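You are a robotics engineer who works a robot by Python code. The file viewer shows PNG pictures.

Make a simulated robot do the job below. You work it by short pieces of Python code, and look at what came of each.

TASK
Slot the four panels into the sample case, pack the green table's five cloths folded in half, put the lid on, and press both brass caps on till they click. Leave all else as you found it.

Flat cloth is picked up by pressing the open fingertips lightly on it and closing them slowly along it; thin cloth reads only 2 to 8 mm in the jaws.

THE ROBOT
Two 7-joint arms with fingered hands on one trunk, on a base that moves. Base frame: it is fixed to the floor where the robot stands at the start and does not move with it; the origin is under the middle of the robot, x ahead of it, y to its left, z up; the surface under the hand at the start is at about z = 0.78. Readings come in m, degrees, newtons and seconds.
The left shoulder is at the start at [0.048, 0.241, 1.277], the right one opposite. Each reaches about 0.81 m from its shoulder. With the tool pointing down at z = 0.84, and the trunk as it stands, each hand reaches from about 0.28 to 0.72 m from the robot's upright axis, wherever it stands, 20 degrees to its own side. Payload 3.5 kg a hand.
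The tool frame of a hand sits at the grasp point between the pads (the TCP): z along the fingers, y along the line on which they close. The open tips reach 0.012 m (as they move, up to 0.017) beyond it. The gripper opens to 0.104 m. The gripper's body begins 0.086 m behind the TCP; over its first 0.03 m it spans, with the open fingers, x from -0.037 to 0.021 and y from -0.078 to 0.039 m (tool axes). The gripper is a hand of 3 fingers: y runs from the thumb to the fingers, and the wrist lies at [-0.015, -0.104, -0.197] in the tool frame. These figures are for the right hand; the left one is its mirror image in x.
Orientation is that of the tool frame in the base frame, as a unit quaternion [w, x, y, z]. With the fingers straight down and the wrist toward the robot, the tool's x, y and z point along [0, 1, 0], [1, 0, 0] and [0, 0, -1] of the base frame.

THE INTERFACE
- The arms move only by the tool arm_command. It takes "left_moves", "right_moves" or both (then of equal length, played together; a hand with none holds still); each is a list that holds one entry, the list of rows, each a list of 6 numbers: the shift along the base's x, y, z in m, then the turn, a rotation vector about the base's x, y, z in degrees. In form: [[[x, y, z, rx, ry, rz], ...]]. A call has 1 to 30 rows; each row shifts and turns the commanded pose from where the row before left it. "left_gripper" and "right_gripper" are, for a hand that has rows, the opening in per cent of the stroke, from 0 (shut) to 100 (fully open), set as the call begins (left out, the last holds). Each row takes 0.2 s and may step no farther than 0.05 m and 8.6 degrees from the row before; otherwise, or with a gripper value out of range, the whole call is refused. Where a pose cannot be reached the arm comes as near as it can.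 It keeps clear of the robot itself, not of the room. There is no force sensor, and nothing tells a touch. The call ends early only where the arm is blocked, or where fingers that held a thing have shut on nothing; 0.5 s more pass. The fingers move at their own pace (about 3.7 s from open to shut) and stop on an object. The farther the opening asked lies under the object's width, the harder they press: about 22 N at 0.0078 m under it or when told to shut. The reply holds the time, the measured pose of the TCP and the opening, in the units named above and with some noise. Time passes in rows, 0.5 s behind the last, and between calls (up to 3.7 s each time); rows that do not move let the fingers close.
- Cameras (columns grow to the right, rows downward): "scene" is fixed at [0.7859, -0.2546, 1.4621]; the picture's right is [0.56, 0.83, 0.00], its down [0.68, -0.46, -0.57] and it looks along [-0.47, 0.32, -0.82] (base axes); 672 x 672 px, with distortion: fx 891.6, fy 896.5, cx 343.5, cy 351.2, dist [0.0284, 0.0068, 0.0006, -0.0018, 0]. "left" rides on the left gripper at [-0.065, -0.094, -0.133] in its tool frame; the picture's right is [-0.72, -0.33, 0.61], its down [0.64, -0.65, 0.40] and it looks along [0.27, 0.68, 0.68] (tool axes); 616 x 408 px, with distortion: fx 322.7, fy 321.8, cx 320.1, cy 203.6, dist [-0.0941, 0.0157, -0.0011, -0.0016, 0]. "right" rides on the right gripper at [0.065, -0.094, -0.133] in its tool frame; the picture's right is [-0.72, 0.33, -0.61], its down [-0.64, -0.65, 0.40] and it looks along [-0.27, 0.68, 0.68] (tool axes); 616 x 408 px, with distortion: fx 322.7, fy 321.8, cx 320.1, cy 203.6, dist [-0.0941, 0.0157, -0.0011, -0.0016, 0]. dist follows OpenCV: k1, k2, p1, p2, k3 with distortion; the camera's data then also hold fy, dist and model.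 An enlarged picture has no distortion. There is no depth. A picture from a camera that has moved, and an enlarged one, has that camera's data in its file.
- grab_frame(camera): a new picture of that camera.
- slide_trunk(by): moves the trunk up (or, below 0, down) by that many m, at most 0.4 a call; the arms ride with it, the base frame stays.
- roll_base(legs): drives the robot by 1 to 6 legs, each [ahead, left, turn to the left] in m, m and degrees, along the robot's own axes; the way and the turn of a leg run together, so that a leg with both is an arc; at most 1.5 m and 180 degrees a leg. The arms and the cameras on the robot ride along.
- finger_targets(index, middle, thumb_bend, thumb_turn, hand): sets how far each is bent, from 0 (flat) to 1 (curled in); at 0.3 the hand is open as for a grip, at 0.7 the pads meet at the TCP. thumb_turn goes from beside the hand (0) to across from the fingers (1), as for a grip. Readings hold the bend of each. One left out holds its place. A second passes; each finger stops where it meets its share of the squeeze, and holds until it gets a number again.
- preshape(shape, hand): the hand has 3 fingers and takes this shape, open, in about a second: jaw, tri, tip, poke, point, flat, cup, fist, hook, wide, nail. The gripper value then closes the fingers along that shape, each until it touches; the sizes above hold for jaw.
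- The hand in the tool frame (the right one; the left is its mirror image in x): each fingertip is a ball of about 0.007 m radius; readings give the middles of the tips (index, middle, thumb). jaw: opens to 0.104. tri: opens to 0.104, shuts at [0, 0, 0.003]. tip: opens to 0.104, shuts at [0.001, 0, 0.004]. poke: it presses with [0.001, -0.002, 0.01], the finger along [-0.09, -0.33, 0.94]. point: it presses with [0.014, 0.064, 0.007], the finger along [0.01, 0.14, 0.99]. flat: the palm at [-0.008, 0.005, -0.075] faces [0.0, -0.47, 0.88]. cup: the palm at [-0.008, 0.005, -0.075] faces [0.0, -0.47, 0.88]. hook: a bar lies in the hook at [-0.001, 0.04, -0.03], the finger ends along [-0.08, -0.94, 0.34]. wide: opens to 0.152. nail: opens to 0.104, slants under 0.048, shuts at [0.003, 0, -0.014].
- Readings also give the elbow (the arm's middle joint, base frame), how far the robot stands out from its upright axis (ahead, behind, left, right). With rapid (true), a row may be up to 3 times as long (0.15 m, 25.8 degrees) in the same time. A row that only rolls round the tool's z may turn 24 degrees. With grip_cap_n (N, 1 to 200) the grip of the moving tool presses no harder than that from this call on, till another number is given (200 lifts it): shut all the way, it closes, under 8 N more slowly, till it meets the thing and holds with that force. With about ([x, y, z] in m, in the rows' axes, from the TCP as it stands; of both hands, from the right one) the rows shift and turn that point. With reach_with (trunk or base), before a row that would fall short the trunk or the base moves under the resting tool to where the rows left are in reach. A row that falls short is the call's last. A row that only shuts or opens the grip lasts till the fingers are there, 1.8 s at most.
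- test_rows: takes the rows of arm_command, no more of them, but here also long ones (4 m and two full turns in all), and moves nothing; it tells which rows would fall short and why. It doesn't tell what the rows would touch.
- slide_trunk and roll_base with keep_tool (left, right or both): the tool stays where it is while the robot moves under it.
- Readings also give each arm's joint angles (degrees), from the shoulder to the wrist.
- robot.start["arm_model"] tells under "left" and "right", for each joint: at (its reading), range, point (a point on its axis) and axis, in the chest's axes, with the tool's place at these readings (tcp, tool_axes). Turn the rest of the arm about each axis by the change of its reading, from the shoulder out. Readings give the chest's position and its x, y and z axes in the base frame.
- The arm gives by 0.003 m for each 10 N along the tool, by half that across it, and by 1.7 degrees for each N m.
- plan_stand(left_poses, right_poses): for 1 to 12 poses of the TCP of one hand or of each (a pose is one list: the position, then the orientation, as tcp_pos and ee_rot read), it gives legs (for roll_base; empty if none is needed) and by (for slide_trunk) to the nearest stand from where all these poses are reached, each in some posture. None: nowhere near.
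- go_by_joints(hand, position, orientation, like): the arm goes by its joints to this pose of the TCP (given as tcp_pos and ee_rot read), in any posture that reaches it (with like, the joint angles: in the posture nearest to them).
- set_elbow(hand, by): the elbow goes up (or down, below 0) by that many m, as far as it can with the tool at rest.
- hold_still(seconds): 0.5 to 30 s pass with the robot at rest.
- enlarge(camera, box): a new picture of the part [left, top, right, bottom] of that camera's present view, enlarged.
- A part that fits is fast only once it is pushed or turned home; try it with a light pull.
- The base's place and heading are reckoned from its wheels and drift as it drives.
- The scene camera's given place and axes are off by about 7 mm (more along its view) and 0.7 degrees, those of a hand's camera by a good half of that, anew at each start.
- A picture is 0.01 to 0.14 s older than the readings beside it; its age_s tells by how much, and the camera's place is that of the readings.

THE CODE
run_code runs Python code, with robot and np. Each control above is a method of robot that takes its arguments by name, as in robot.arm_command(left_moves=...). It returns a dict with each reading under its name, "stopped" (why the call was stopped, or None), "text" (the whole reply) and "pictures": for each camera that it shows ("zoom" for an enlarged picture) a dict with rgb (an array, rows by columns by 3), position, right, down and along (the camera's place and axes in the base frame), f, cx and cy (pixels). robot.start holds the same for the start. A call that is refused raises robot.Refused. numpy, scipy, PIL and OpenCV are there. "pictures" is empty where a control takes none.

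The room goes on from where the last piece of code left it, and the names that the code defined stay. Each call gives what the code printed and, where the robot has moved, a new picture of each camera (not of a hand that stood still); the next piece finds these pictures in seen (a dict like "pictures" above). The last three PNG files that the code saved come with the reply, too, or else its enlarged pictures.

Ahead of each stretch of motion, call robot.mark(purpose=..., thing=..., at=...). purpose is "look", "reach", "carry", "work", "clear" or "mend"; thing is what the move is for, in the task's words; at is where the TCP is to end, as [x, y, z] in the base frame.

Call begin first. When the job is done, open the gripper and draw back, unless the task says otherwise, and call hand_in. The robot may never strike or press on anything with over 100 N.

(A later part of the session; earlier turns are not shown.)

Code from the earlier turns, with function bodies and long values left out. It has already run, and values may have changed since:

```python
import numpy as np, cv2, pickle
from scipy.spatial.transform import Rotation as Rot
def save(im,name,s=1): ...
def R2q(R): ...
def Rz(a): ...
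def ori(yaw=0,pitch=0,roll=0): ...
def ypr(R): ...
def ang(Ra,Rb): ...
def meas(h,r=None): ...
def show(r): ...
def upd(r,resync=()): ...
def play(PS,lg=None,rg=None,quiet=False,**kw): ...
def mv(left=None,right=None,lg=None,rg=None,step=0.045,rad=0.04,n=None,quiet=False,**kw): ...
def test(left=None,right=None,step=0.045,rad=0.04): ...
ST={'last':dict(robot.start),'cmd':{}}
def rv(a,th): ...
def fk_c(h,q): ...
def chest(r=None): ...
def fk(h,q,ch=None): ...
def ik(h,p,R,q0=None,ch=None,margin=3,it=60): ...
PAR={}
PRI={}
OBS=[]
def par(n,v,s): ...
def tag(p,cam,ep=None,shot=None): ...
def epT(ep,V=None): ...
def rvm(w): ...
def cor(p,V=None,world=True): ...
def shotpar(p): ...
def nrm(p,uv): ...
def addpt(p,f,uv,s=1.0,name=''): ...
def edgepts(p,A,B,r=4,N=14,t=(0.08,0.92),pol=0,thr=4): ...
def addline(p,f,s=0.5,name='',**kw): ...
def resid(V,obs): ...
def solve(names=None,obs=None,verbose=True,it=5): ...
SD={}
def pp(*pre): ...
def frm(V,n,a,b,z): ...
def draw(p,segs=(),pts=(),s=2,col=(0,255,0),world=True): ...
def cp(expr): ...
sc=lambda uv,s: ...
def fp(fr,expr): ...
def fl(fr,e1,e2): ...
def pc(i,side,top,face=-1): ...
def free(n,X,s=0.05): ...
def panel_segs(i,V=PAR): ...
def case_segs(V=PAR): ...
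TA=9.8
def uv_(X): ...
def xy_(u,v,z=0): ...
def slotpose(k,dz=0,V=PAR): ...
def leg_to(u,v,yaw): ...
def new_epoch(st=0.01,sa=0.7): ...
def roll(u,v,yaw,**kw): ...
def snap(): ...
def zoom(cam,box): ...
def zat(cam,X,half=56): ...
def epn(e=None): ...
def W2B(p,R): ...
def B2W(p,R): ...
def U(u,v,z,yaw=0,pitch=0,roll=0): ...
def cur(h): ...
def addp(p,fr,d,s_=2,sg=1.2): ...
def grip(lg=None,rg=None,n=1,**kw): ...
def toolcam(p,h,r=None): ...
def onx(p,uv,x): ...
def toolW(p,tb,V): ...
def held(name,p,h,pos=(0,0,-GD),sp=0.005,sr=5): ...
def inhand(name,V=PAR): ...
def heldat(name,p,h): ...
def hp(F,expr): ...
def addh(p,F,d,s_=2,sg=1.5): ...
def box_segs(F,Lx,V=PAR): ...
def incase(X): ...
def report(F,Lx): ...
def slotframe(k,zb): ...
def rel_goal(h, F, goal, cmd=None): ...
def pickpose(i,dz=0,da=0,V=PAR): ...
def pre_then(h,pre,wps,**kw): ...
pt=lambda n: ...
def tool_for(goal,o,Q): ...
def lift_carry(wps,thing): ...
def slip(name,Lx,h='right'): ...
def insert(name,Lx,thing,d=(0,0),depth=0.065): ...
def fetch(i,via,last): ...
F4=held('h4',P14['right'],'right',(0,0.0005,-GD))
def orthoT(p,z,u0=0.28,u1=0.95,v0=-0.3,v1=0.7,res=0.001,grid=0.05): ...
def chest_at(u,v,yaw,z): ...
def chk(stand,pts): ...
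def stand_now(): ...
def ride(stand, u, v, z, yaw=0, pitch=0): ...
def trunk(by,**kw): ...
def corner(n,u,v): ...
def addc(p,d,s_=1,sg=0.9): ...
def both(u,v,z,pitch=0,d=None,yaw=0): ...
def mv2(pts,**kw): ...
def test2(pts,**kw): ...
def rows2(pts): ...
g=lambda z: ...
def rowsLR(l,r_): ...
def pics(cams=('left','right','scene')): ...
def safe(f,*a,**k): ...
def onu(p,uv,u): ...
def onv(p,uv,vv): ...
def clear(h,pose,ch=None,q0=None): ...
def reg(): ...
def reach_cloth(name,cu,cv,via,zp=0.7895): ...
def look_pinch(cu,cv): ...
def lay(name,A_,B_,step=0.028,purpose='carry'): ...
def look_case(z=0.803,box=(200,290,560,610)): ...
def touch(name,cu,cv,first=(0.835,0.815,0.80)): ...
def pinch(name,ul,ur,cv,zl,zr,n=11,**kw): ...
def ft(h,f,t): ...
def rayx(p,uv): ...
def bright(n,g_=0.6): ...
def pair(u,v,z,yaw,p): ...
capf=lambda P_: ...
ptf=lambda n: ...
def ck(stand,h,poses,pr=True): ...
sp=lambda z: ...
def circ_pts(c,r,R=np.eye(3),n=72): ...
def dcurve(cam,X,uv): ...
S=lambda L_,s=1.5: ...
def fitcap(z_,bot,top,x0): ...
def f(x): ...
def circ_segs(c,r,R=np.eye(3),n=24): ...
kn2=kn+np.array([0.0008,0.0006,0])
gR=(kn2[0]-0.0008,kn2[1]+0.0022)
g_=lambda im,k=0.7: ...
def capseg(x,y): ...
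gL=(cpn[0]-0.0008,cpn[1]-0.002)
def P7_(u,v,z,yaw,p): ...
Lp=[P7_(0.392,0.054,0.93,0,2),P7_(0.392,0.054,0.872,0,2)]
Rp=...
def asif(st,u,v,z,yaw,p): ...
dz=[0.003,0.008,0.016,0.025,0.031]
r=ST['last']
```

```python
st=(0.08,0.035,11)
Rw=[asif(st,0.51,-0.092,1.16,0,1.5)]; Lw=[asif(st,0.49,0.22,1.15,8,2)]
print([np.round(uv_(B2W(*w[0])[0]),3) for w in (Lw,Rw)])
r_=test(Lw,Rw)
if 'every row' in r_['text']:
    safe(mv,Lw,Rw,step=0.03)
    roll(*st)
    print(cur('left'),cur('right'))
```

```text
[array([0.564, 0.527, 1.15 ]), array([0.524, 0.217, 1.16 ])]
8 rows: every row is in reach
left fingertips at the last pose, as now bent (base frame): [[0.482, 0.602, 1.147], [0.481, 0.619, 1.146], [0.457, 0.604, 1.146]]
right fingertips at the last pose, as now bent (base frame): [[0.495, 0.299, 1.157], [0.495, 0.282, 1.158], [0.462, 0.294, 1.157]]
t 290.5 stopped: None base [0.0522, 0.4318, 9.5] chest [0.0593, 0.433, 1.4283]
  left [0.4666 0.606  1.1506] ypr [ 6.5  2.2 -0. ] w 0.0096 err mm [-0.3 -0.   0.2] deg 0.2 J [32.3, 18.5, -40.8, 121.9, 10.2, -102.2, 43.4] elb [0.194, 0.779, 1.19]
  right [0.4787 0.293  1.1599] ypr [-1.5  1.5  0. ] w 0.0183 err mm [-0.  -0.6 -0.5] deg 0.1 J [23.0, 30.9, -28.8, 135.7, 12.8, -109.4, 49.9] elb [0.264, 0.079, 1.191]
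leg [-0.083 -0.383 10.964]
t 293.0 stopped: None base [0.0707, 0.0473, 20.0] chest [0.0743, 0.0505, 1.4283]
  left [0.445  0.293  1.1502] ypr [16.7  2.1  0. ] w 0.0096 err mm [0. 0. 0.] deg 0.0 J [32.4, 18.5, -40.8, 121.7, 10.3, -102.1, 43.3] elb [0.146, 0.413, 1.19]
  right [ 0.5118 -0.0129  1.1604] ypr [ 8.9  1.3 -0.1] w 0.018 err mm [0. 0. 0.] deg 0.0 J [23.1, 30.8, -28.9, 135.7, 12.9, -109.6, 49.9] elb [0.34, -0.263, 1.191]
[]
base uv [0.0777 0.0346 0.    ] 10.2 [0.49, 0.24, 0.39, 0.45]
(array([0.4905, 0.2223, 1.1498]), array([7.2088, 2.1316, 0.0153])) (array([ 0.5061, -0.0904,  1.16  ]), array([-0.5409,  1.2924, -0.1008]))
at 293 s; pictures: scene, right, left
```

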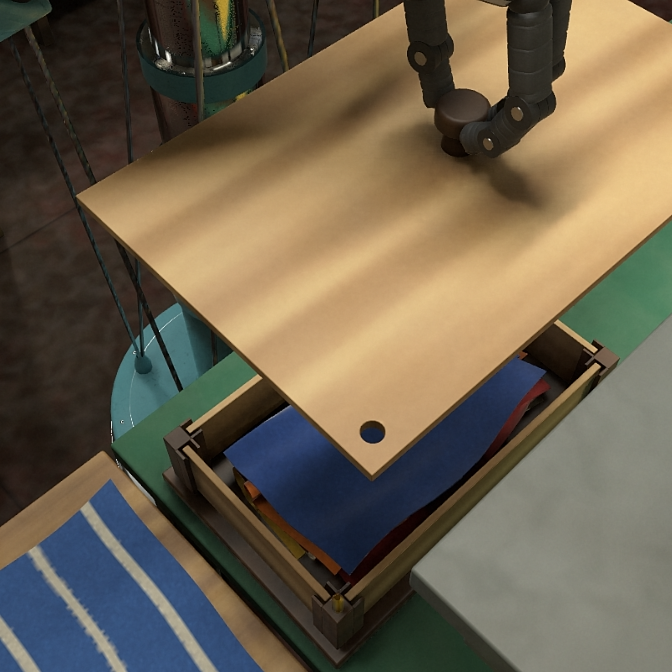

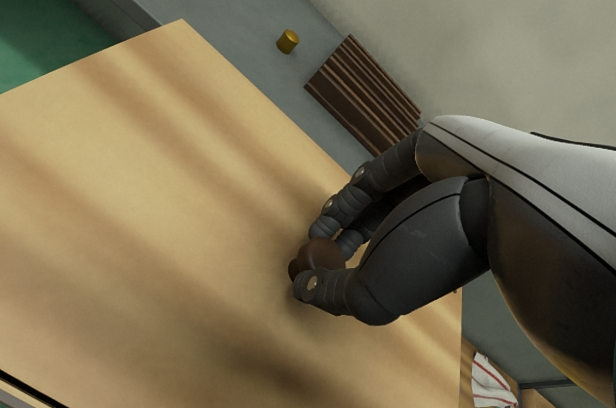

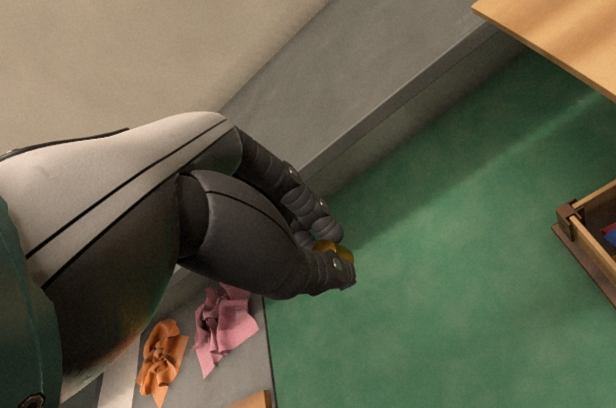

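```python
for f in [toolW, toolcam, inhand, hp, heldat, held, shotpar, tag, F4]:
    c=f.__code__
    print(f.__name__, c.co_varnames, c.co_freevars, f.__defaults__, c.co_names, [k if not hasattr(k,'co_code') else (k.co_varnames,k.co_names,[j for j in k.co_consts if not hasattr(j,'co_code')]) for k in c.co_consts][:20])
P12=snap()
print({k:v for k,v in P12['right'].items() if k!='rgb' and k!='_g'})
sA=zoom('scene',(316,392,428,504)); sB=zoom('scene',(50,140,162,252)); sK=zoom('scene',(408,70,520,182))
save(sA['rgb'],'a.png'); save(sB['rgb'],'b.png'); save(sK['rgb'],'c.png')
```

```text
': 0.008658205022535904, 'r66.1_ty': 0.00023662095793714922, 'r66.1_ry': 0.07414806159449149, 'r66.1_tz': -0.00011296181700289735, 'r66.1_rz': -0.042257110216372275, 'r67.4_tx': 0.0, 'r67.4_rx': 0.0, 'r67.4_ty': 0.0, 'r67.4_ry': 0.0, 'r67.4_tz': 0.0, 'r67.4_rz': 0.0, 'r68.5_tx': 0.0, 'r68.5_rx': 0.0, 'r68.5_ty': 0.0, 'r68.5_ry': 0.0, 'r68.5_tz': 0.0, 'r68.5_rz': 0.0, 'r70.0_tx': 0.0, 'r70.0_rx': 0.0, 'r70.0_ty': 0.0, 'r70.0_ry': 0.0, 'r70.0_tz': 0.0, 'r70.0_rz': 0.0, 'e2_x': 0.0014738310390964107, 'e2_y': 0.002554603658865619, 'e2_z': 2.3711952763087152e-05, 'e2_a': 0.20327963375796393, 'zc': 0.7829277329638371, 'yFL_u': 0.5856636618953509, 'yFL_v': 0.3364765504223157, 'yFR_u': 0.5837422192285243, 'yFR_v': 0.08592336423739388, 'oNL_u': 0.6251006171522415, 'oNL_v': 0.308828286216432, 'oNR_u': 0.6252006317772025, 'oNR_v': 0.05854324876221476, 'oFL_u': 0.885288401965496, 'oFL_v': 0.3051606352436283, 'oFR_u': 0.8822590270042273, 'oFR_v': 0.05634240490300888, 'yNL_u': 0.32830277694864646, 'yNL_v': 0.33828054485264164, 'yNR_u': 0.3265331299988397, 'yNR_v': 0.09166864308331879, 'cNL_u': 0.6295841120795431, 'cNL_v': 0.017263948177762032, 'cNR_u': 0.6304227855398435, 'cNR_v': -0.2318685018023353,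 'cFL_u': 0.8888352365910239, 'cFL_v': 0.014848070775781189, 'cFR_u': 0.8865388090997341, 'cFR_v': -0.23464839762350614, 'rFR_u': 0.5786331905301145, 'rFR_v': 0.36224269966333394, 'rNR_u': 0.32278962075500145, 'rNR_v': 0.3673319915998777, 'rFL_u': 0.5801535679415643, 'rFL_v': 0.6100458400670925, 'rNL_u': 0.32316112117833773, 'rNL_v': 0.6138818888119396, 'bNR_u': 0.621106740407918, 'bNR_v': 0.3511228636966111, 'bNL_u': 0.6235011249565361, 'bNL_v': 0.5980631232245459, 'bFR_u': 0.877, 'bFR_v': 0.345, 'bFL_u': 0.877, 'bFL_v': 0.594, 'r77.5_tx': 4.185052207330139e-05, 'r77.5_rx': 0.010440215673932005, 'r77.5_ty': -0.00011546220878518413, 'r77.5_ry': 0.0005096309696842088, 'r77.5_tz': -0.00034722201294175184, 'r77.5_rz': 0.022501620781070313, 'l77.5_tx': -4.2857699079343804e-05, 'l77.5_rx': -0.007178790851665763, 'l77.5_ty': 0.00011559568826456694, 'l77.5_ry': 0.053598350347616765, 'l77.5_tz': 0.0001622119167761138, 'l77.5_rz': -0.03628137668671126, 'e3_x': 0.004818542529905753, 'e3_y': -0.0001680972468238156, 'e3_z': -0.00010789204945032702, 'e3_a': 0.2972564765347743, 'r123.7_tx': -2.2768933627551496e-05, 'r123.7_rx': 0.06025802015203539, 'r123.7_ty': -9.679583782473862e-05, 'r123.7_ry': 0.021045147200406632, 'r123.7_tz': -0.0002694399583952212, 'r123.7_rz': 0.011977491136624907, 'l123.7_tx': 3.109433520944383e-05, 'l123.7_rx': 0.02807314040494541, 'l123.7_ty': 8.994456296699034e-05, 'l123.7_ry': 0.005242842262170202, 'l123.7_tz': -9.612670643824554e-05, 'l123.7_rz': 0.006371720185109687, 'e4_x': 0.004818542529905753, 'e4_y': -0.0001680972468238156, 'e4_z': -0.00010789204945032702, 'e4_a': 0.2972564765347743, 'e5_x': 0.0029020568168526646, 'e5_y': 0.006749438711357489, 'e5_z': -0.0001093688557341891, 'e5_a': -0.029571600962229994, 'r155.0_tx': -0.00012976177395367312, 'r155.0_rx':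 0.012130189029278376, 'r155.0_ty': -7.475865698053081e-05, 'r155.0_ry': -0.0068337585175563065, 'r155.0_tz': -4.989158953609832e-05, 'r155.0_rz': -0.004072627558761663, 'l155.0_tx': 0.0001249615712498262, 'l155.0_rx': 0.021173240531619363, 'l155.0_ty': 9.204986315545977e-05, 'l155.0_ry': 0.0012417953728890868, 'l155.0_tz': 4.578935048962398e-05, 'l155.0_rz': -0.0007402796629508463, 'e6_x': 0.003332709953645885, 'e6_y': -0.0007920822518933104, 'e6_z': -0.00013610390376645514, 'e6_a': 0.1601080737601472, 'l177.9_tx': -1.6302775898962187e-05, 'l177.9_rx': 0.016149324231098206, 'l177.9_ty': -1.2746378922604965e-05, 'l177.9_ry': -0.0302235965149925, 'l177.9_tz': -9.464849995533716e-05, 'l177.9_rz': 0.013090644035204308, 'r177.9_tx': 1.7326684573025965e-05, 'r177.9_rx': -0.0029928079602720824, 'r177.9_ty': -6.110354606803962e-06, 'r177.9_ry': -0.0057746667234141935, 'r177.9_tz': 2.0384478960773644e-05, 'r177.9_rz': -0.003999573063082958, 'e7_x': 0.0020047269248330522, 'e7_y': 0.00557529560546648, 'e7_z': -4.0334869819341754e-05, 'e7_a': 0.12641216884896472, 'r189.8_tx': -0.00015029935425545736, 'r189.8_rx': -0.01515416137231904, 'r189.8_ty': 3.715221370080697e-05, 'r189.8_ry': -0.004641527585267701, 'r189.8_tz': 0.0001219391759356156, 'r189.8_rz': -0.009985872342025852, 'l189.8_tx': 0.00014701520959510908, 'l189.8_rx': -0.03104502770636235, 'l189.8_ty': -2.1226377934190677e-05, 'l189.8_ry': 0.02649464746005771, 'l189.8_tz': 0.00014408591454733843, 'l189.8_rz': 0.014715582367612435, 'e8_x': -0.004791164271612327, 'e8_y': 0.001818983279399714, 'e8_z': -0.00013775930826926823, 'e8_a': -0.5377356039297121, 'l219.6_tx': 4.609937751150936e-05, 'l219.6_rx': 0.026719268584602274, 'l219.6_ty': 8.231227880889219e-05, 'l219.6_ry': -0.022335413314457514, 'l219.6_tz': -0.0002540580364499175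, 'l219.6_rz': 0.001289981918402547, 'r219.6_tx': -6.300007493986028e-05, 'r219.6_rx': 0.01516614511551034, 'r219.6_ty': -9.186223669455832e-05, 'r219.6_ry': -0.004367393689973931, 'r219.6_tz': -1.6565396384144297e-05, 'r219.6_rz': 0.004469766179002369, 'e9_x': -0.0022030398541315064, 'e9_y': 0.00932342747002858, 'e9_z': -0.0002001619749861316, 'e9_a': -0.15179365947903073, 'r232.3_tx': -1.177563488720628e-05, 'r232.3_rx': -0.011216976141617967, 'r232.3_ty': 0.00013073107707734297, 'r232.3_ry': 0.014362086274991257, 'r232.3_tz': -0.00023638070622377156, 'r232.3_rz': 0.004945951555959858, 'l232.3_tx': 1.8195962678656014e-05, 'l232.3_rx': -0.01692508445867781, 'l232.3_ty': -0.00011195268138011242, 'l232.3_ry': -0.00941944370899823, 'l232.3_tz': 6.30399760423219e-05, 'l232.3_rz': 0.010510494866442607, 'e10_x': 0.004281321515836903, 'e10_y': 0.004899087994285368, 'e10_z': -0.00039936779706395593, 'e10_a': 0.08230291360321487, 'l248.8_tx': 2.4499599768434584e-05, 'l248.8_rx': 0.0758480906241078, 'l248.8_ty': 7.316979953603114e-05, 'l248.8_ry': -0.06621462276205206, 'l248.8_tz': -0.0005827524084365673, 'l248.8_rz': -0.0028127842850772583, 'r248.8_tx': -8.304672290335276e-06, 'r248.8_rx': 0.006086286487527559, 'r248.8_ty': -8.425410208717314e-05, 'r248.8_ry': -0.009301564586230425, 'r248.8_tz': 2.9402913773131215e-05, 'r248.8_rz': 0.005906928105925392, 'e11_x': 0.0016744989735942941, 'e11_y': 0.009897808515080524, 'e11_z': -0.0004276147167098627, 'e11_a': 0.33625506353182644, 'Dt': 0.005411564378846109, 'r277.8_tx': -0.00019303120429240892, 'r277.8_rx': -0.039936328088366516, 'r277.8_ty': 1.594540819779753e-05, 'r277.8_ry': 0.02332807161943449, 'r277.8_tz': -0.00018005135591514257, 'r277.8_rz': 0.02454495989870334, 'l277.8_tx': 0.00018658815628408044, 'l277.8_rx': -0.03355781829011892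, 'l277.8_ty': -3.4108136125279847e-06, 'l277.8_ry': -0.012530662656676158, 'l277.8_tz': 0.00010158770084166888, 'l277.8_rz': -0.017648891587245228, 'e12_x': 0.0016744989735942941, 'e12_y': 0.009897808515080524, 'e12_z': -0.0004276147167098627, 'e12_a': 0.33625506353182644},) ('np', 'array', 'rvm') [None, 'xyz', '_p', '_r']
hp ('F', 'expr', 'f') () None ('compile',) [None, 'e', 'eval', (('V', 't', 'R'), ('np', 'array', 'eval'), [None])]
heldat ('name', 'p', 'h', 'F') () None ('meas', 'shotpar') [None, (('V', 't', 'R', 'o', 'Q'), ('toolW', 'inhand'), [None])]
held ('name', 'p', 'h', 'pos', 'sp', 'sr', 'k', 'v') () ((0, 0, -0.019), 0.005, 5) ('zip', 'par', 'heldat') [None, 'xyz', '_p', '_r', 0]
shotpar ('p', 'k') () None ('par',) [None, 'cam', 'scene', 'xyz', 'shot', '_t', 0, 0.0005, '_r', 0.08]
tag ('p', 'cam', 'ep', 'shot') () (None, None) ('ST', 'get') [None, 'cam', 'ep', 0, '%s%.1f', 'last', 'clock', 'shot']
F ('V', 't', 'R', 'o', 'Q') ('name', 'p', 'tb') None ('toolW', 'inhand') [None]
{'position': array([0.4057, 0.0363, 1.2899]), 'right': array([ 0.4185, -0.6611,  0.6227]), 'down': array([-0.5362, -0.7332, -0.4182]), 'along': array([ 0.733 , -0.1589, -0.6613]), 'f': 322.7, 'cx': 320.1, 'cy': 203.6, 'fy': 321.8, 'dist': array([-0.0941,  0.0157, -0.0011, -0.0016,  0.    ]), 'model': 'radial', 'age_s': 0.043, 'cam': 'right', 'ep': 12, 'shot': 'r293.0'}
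at 293 s; pictures: a.png, b.png, c.png
```

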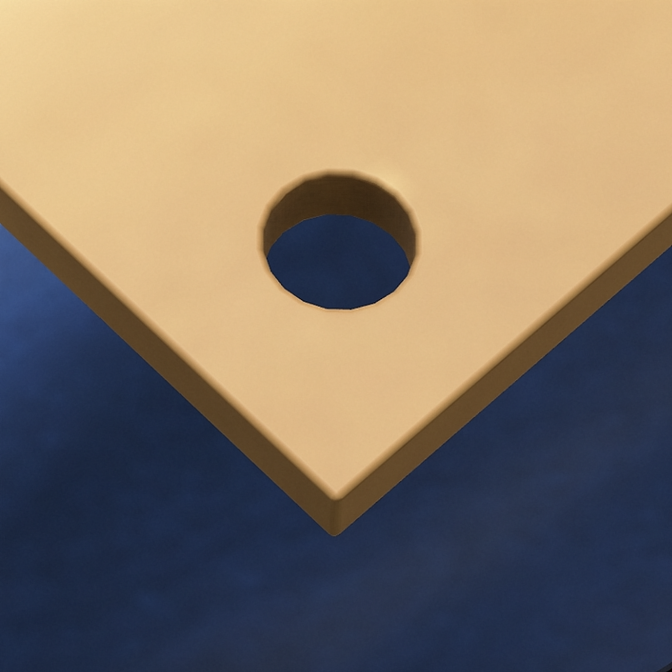

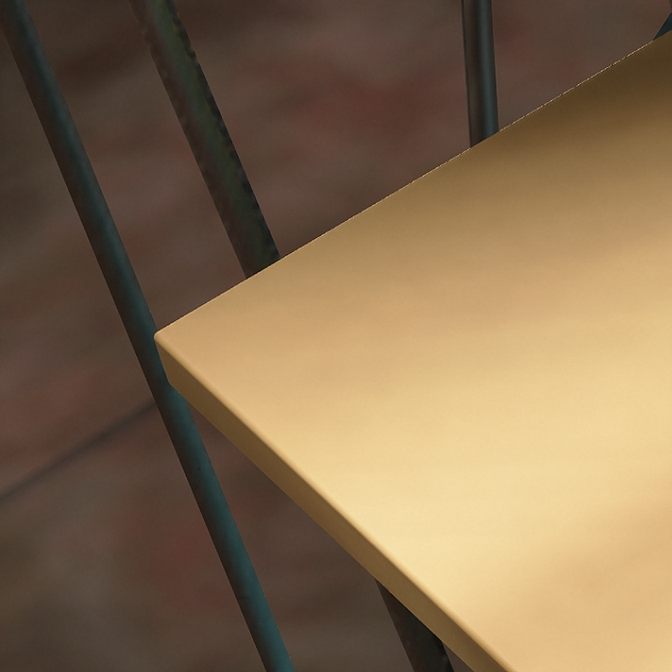

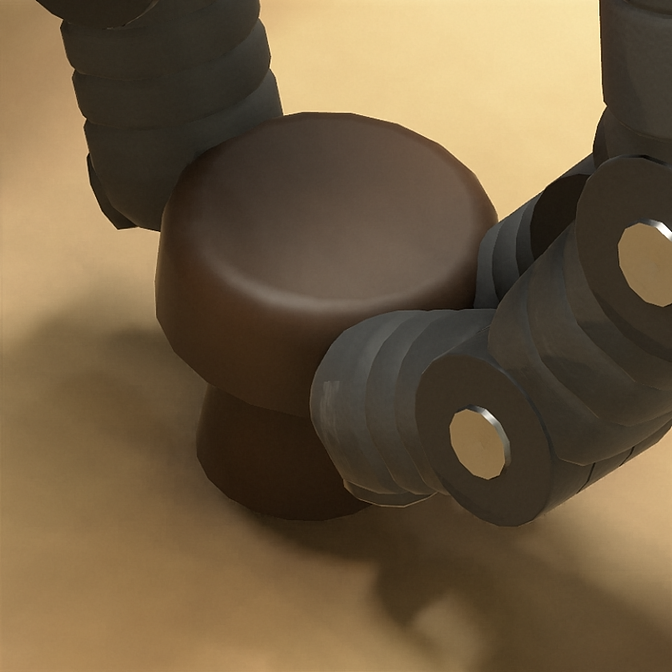

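```python
rA=zoom('right',(160,0,310,100)); lA=zoom('left',(450,0,552,68)); lB=zoom('left',(514,185,616,253))
save(rA['rgb'],'a.png',1.5); save(lA['rgb'],'b.png',1.5); save(draw(lB,case_segs(),(),1.5),'c.png')
```

```text
at 293 s; pictures: a.png, b.png, c.png
```

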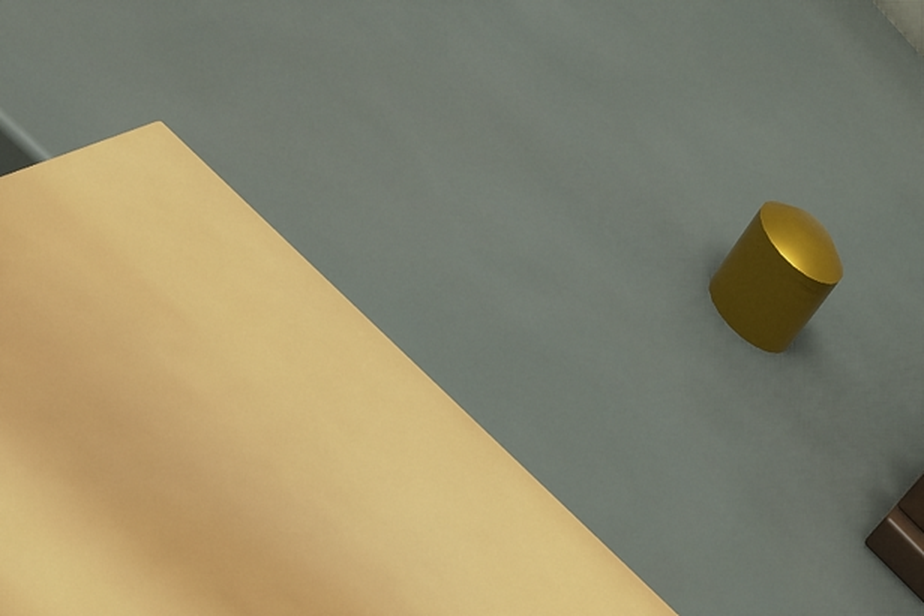

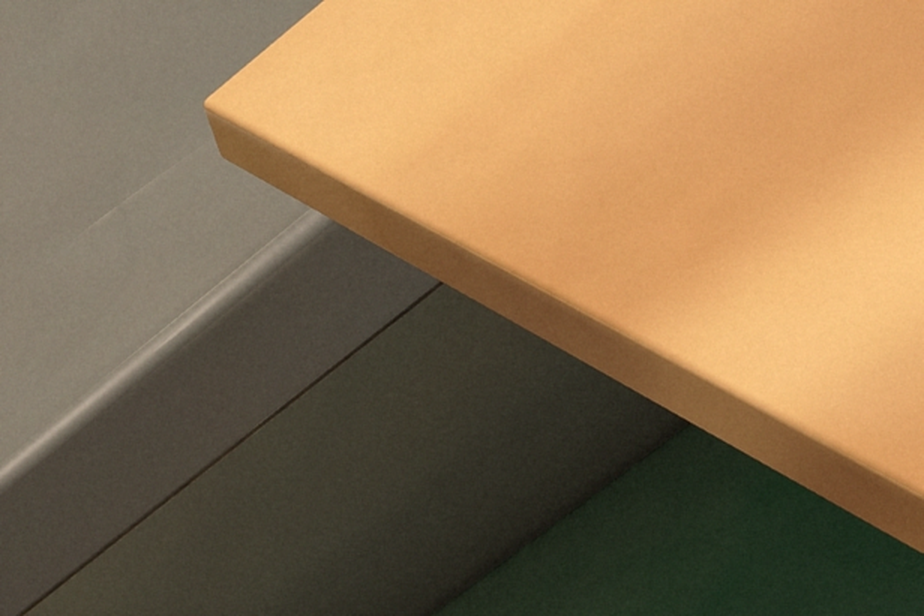

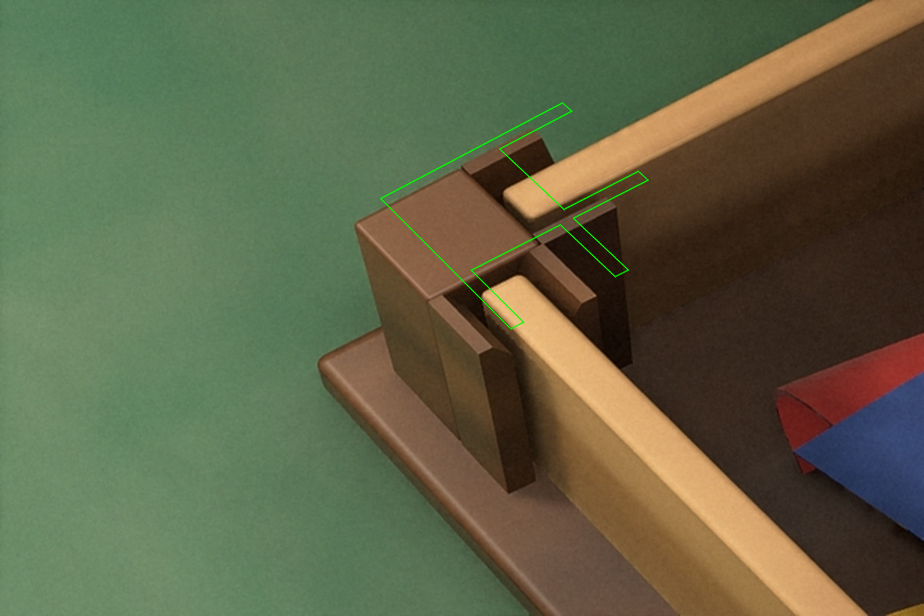

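```python
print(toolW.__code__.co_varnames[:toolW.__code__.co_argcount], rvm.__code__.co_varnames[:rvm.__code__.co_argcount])
import dis,io
F=heldat('h4',P12['right'],'right')
b_=io.StringIO(); dis.dis(F,file=b_); print(' '.join(l.split()[-1] for l in b_.getvalue().splitlines() if 'LOAD' in l))
print([type(c_.cell_contents) for c_ in F.__closure__], F.__code__.co_freevars)
print(rvm([0,0,10.0]))
```

```text
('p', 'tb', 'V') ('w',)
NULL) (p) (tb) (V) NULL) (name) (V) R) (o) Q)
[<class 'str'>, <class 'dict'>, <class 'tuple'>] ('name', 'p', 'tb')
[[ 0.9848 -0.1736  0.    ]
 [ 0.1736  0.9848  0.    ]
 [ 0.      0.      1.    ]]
at 293 s; pictures: none, as the robot has not moved
```

```python
def mkheld(name,o0,Q0,sp=0.002,sr=2.0):
    for k,v in zip('xyz',o0): par(name+'_p'+k,float(v),sp); par(name+'_r'+k,0.0,sr)
    Q0=np.array(Q0)
    def at(p,h):
        tb=meas(h); shotpar(p)
        def F(V):
            t,R_=toolW(p,tb,V)
            return t+R_@np.array([V[name+'_p'+k] for k in 'xyz']), R_@Q0@rvm([V[name+'_r'+k] for k in 'xyz'])
        return F
    return at
Rt=ori(TA-0.05,1.6,0); pt_=xy_(gR[0],gR[1],1.1293)
o0=Rt.T@(xy_(*kn2)-pt_); Q0=Rt.T@Rz(PAR['lid_a'])
print(o0,Q0)
lid_at=mkheld('hl',o0,Q0)
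FL1=lid_at(P12['right'],'right')
addh(sA,FL1,{'Da,-Db,0':(337.5,500),'Da,-Db,-Dt':(334,538),'A,-B,0':(340,241)},1,2.0)
addh(sB,FL1,{'-Da,-Db,0':(153,336),'-Da,-Db,-Dt':(168,383)},1,2.0)
addh(sK,FL1,{'0,0,0':(300,437)},1,6.0)
addh(rA,FL1,{'Da,Db,0':(161,120.5)},1.5,1.2)
addh(lA,FL1,{'Da,Db,0':(204,104),'Da,Db,-Dt':(222,157)},1.5,1.5)
addp(lB,'case',{'A+c,B+c,H':(355,226),'A+c,B-c-rl,H':(535,134),'A-c-rl,B+c,H':(480,354),'A-c-rl,B+c,0':(508,493),'A-c-rl,B-c,H':(596,296),'A-c,B-c-rl,H':(616,207)},1.5,2.0)
PAR['cap1_x'],PAR['cap1_y']=PAR['cap1_x'],PAR['cap1_y']
def fit12(extra=()):
    obs=[o_ for o_ in OBS if o_['p'].get('ep')==12]
    shots=sorted(set(o_['p']['shot'] for o_ in obs if o_['p']['cam']!='scene')|set(HS12))
    names=[s_+k+a for s_ in shots for k in ('_t','_r') for a in 'xyz']+['e12_'+k for k in 'xyza']+list(extra)
    solve(names,obs)
    print({k:(round(PAR[k],4),round(SD[k],4)) for k in names if k[0] in 'eh' or k in extra})
HS12=[P12['right']['shot']]
hl=['hl_'+a+k for a in 'pr' for k in 'xyz']
fit12(hl+['Dt'])
def lidrep(F):
    o,Q=F(PAR); Rc=Rz(PAR['case_a']); c0=frm(PAR,'case',0,0,PAR['H'])
    rv_=np.degrees(Rot.from_matrix(Rc.T@Q).as_rotvec())
    print('lid bottom centre rel. case top (mm)',np.round(Rc.T@(o+Q@[0,0,-PAR['Dt']]-c0)*1000,1),'rot',np.round(rv_,2))
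    for nm,s_ in (('NL',-1),('FR',1)):
        h_=o+Q@np.array([s_*PAR['A'],-s_*PAR['B'],-PAR['Dt']]); p_=frm(PAR,'case',s_*PAR['A'],-s_*PAR['B'],PAR['H']+PAR['pin'])
        print('  hole',nm,'rel. pin top',np.round(Rc.T@(h_-p_)*1000,1))
lidrep(FL1)
o,Q=FL1(PAR); hc=o+Q@np.array([PAR['A'],-PAR['B'],0])
for r_ in (0.005,0.0055):
    print(r_,np.round(dcurve(cor(sA),circ_pts(hc,r_,Q),np.array([(261,243),(419,243),(340,172),(340,310)])),1))
```

```text
[-0.0022  0.0002  0.0217] [[ 0.0009  1.      0.    ]
 [ 0.9996 -0.0009  0.0279]
 [ 0.0279 -0.     -0.9996]]
rms 0.61 n 15
{'e12_x': (0.0036, np.float64(0.0007)), 'e12_y': (0.0052, np.float64(0.0007)), 'e12_z': (-0.0003, np.float64(0.0003)), 'e12_a': (0.714, np.float64(0.322)), 'hl_px': (-0.003, np.float64(0.0007)), 'hl_py': (0.0003, np.float64(0.0011)), 'hl_pz': (0.0219, np.float64(0.0005)), 'hl_rx': (0.1514, np.float64(0.2389)), 'hl_ry': (0.2001, np.float64(0.1937)), 'hl_rz': (0.208, np.float64(0.321)), 'Dt': (0.0056, np.float64(0.0002))}
lid bottom centre rel. case top (mm) [ 26.4  -4.3 276.3] rot [0.06 0.52 0.23]
  hole NL rel. pin top [ 25.8  -4.7 257.2]
  hole FR rel. pin top [ 27.   -4.  255.2]
0.005 [-6.8 -5.3 -7.6 -2.1]
0.0055 [ 0.5  2.  -1.3  4.4]
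at 293 s; pictures: none, as the robot has not moved
```

```python
def lid_tool(h_above,d=(0,0),rot=(0,0,0)):
    # tool pose (base frame) that puts the lid's underside h_above over the case top
    Rc=Rz(PAR['case_a']); Qg=Rc@rvm(list(rot)); og=frm(PAR,'case',d[0],d[1],PAR['H']+h_above+PAR['Dt'])
    oi=np.array([PAR['hl_p'+k] for k in 'xyz']); Qi=Q0@rvm([PAR['hl_r'+k] for k in 'xyz'])
    Rt=Qg@Qi.T
    return W2B(og-Rt@oi,Rt)
Rw=[lid_tool(0.20,(0.004,0)),lid_tool(0.028)]
Lw=[U(0.46,0.19,1.08,2,2),U(0.425,0.135,0.97,-5,2)]
r_=test(Lw,Rw)
if 'every row' in r_['text']:
    robot.mark(purpose='carry',thing='the lid',at=list(map(float,lid_tool(0)[0])))
    safe(mv,Lw,Rw,step=0.03)
```

```text
8 rows: every row is in reach
left fingertips at the last pose, as now bent (base frame): [[0.408, 0.196, 0.967], [0.408, 0.213, 0.966], [0.384, 0.2, 0.966]]
right fingertips at the last pose, as now bent (base frame): [[0.5, -0.005, 0.908], [0.502, -0.022, 0.909], [0.468, -0.016, 0.908]]
t 296.1 stopped: None base [0.071, 0.0456, 19.6] chest [0.0748, 0.0482, 1.4279]
  left [0.3937 0.1999 0.9701] ypr [4.1 2.  0.3] w 0.0096 err mm [ 0.2 -1.6 -0.2] deg 0.3 J [14.2, 19.0, -57.6, 108.8, -6.5, -71.8, 47.3] elb [0.063, 0.38, 1.146]
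  right [ 0.4854 -0.0141  0.912 ] ypr [8.8 2.  0. ] w 0.018 err mm [ 0.7 -1.6  0. ] deg 0.2 J [1.3, 28.9, -40.7, 104.7, -12.5, -64.3, 63.1] elb [0.241, -0.285, 1.155]
at 296 s; pictures: scene, right, left
```

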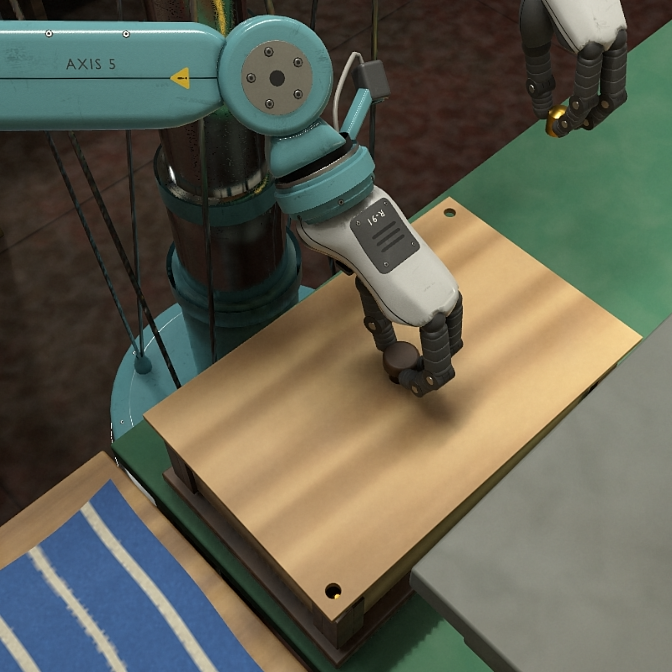

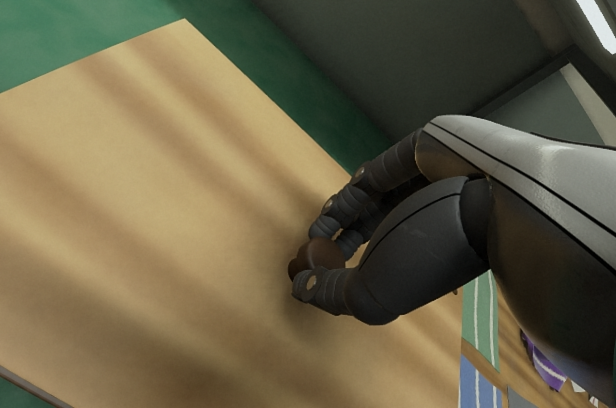

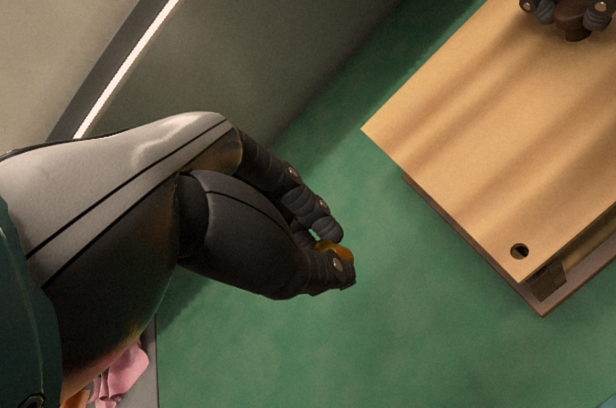

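```python
P12b=snap()
sF=zoom('scene',(280,540,392,652)); sN=zoom('scene',(395,160,507,272)); lN=zoom('left',(470,225,590,305))
save(sF['rgb'],'a.png',1.5); save(sN['rgb'],'b.png',1.5); save(g_(lN['rgb'],0.8),'c.png',1.5)
```

```text
at 296 s; pictures: a.png, b.png, c.png
```

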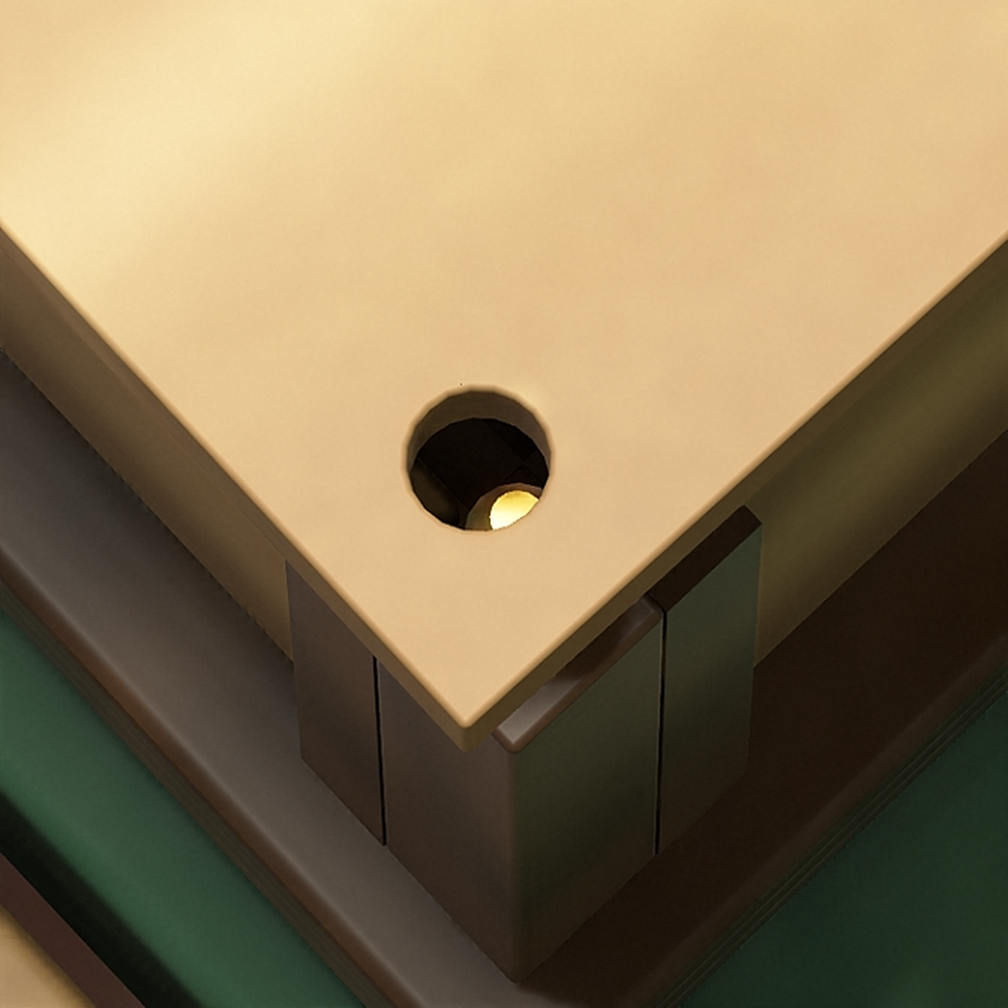

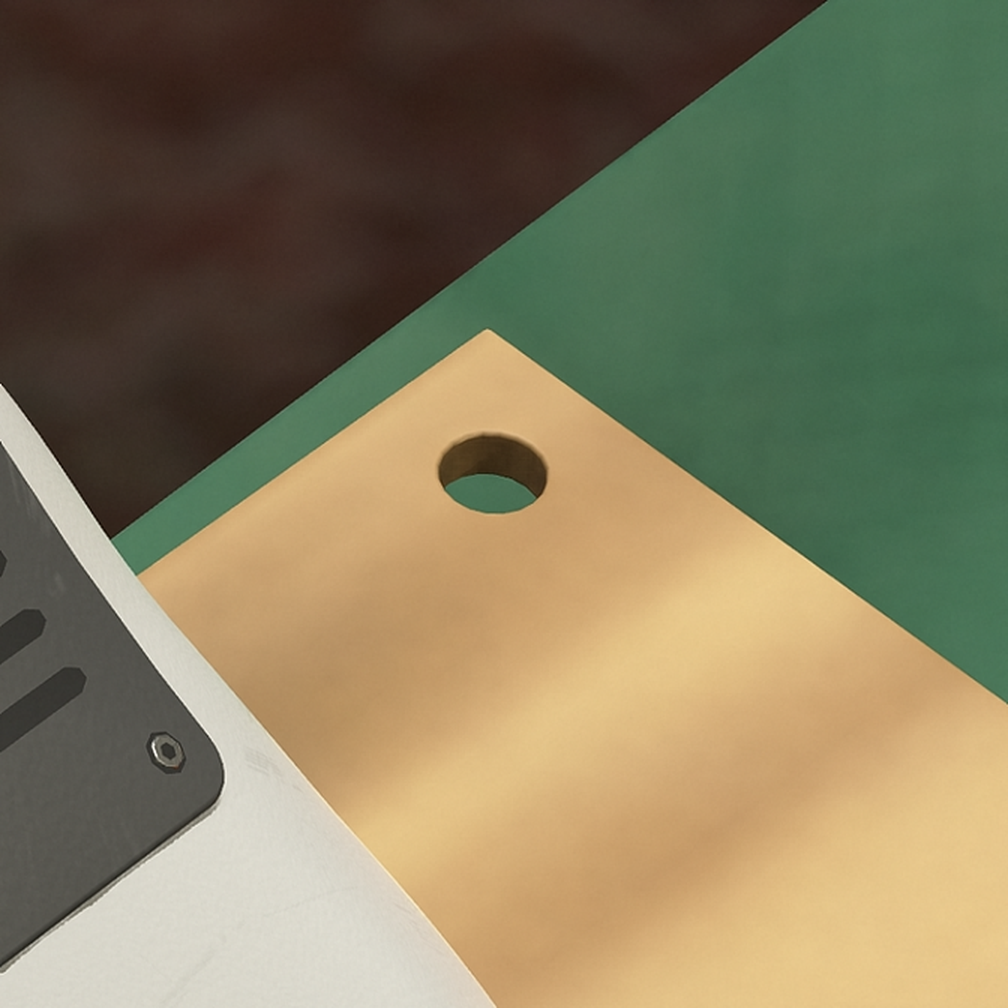

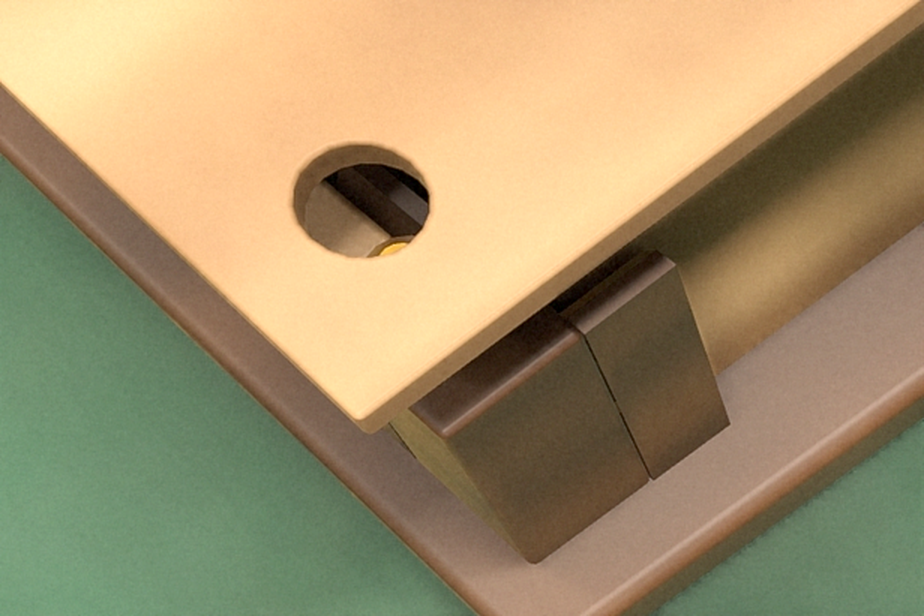

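```python
sR=zoom('scene',(110,370,222,482)); sL=zoom('scene',(560,285,672,397)); rA2=zoom('right',(140,0,242,68)); lF=zoom('left',(335,100,455,200))
save(np.hstack([sR['rgb'],sL['rgb']]),'a.png'); save(rA2['rgb'],'b.png',1.5); save(g_(lF['rgb'],0.8),'c.png',1.5)
```

```text
at 296 s; pictures: a.png, b.png, c.png
```

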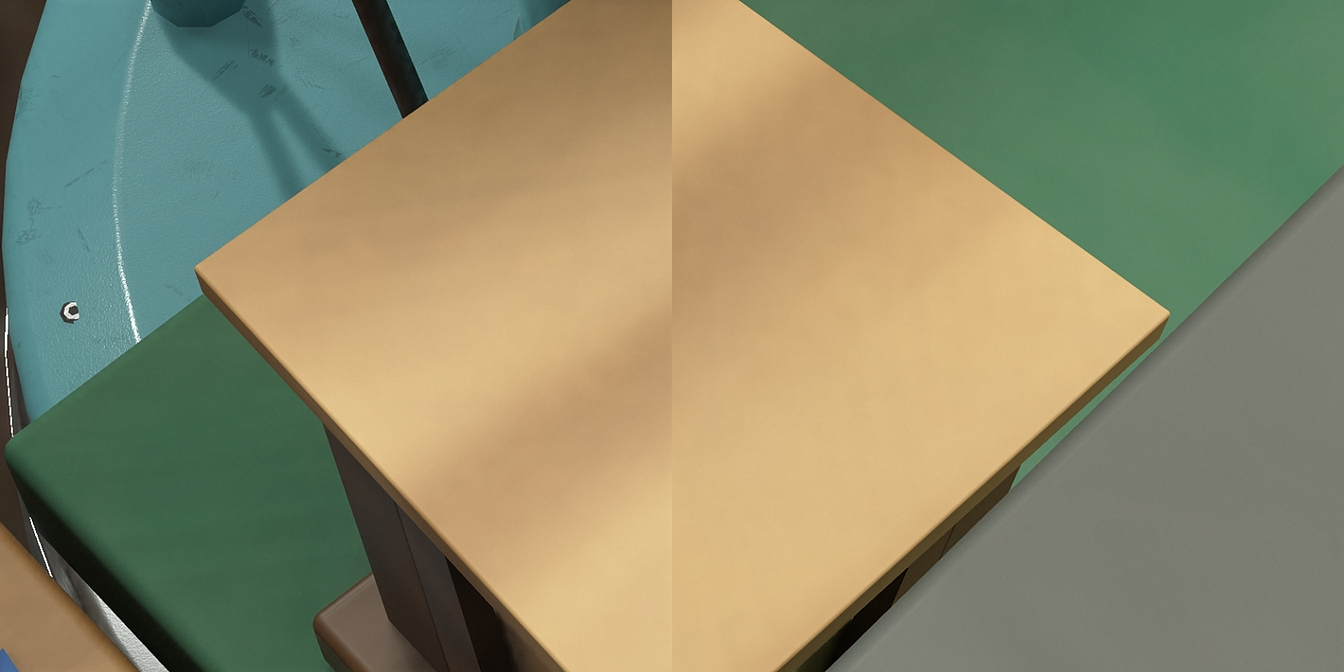

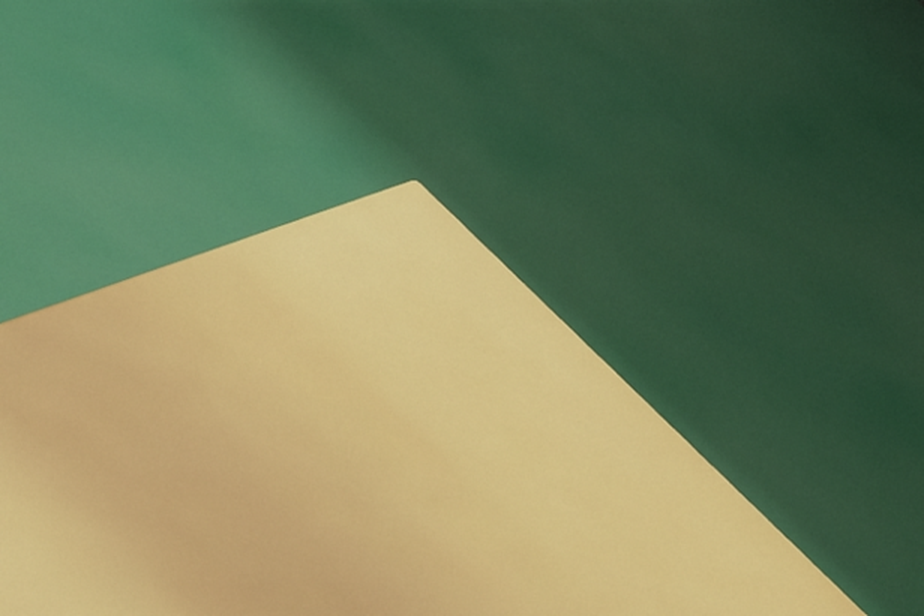

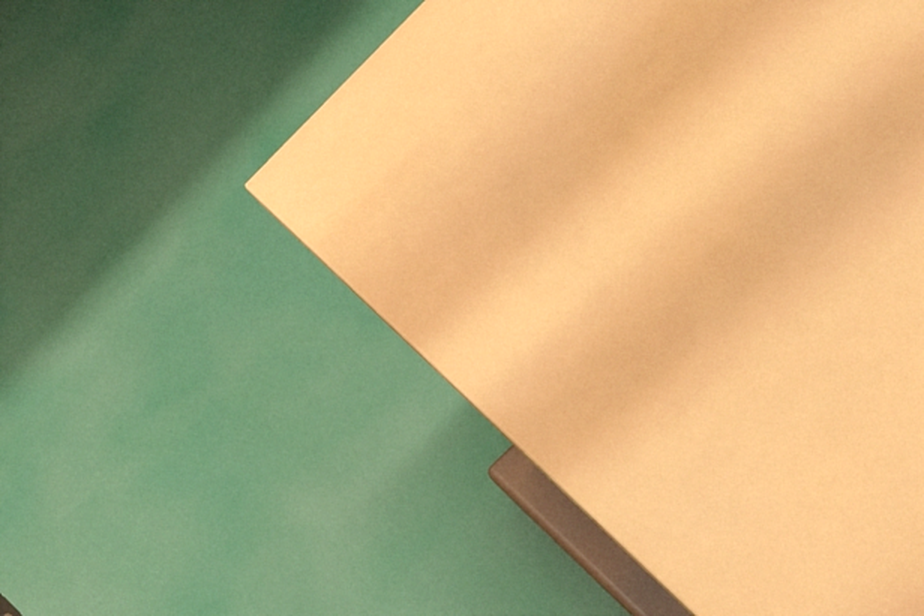

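```python
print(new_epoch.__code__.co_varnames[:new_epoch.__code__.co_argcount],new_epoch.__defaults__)
new_epoch()
for p_ in [sF,sN,lN,sR,sL,rA2,lF,P12b['right'],P12b['left'],P12b['scene']]: p_['ep']=ST['ep']
for k in 'xyza': PRI['e13_'+k]=(PAR['e12_'+k],{'x':0.002,'y':0.002,'z':0.0003,'a':0.4}[k])
oi=np.array([PAR['hl_p'+k] for k in 'xyz']); Q1=Q0@rvm([PAR['hl_r'+k] for k in 'xyz'])
lid_at2=mkheld('hm',oi,Q1,0.001,1.0)
FL2=lid_at2(P12b['right'],'right')
addh(sF,FL2,{'Da,-Db,0':(467,729),'Da,-Db,-Dt':(465,753),'A,-B,0':(479,458)},1.5,1.5)
addp(sF,'case',{'A,-B,H+pin':(516,514),'A+c,-B-c,H':(513,754),'A+c,-B-c,0':(517,986),'A+c,-B+c+rl,H':(762,524)},1.5,2.0)
addh(sN,FL2,{'-Da,Db,0':(487,327.5),'-A,B,0':(493,472.5)},1.5,1.5)
addh(sR,FL2,{'-Da,-Db,0':(194,270)},1,1.5)
addh(sL,FL2,{'Da,Db,0':(1171-672,313)},1,1.5)
addh(rA2,FL2,{'Da,Db,0':(415.5,178.5)},1.5,1.5)
addh(lF,FL2,{'Da,Db,0':(244.5,185)},1.5,1.5)
addh(lN,FL2,{'-Da,Db,0':(360,422),'-A,B,0':(362,200)},1.5,1.5)
addp(lN,'case',{'-A-c,B+c,H':(446,439),'-A-c,B+c,0':(534,567),'-A-c,B-c-rl,H':(677,265),'-A-c,B-c-rl,0':(731,425),'-A,B,H+pin':(398,260)},1.5,2.0)
def fitE(hs,extra=()):
    ep=ST['ep']
    obs=[o_ for o_ in OBS if o_['p'].get('ep')==ep]
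    shots=sorted(set(o_['p']['shot'] for o_ in obs if o_['p']['cam']!='scene')|set(hs))
    names=[s_+k+a for s_ in shots for k in ('_t','_r') for a in 'xyz']+['e%d_'%ep+k for k in 'xyza']+list(extra)
    solve(names,obs)
    print({k:(round(PAR[k],4),round(float(SD[k]),4)) for k in names if k[0] in 'eh' or k in extra})
    return obs
hm=['hm_'+a+k for a in 'pr' for k in 'xyz']
obs=fitE([P12b['right']['shot']],hm+['Da','Db'])
lidrep(FL2)
for o_ in obs:
    print(o_['p']['cam'],o_['name'],np.round(np.array(resid(PAR,[o_])).ravel(),1),end='; ')
```

```text
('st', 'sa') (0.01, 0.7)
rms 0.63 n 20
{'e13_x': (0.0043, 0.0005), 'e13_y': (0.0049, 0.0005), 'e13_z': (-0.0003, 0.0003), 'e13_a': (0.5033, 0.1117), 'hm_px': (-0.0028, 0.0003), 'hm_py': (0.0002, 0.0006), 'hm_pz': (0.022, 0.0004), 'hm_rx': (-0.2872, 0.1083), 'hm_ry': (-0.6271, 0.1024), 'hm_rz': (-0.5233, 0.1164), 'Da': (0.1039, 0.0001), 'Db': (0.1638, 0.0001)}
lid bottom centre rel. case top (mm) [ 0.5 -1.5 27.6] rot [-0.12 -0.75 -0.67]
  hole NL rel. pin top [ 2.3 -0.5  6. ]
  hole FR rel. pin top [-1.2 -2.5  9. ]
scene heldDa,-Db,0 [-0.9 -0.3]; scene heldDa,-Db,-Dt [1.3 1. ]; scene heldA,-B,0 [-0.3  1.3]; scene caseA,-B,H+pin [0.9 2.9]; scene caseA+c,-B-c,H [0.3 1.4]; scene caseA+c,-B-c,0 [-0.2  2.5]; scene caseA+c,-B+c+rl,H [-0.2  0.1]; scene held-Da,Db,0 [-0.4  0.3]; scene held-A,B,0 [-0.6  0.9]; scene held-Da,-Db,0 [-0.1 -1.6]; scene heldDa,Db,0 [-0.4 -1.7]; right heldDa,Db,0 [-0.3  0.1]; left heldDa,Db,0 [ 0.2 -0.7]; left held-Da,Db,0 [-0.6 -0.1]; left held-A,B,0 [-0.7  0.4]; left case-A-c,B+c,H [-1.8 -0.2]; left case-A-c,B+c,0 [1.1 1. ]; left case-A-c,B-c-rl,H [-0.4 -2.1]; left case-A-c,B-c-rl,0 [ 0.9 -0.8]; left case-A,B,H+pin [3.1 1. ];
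at 296 s; pictures: none, as the robot has not moved
```

```python
def lid_tool(h_above,d=(0,0),rot=(0,0,0),nm='hm',Qb=None):
    Rc=Rz(PAR['case_a']); Qg=Rc@rvm(list(rot)); og=frm(PAR,'case',d[0],d[1],PAR['H']+h_above+PAR['Dt'])
    oi=np.array([PAR[nm+'_p'+k] for k in 'xyz']); Qi=(Q1 if Qb is None else Qb)@rvm([PAR[nm+'_r'+k] for k in 'xyz'])
    Rt=Qg@Qi.T
    return og-Rt@oi,Rt
# command = present command moved by the change from the fitted present tool pose to the goal
t0,R0=toolW(P12b['right'],meas('right'),PAR)
mB=meas('right'); cB=ST['cmd']['right']
def cmd_for(tw,Rw_):
    a0,A0=W2B(t0,R0); a1,A1=W2B(tw,Rw_)
    return (mB[0]+(a1-a0), A1@A0.T@mB[1])
print('cmd-meas',np.round((cB[0]-mB[0])*1000,1), ang(cB[1],mB[1]))
rows_=[cmd_for(*lid_tool(h_)) for h_ in (0.0255,0.023,0.019,0.014,0.009,0.004,0.0005,-0.0005)]
print([np.round((r_[0]-cB[0])*1000,1) for r_ in rows_[:2]], ypr(rows_[0][1]), ypr(cB[1]))
```

```text
cmd-meas [-0.7  1.6 -0. ] 0.2272970930759765
[array([ 0.3, -0.2, -2.1]), array([ 0.3, -0.2, -4.6])] [9.4249 1.2027 0.1306] [ 8.7199  1.8005 -0.1509]
at 296 s; pictures: none, as the robot has not moved
```

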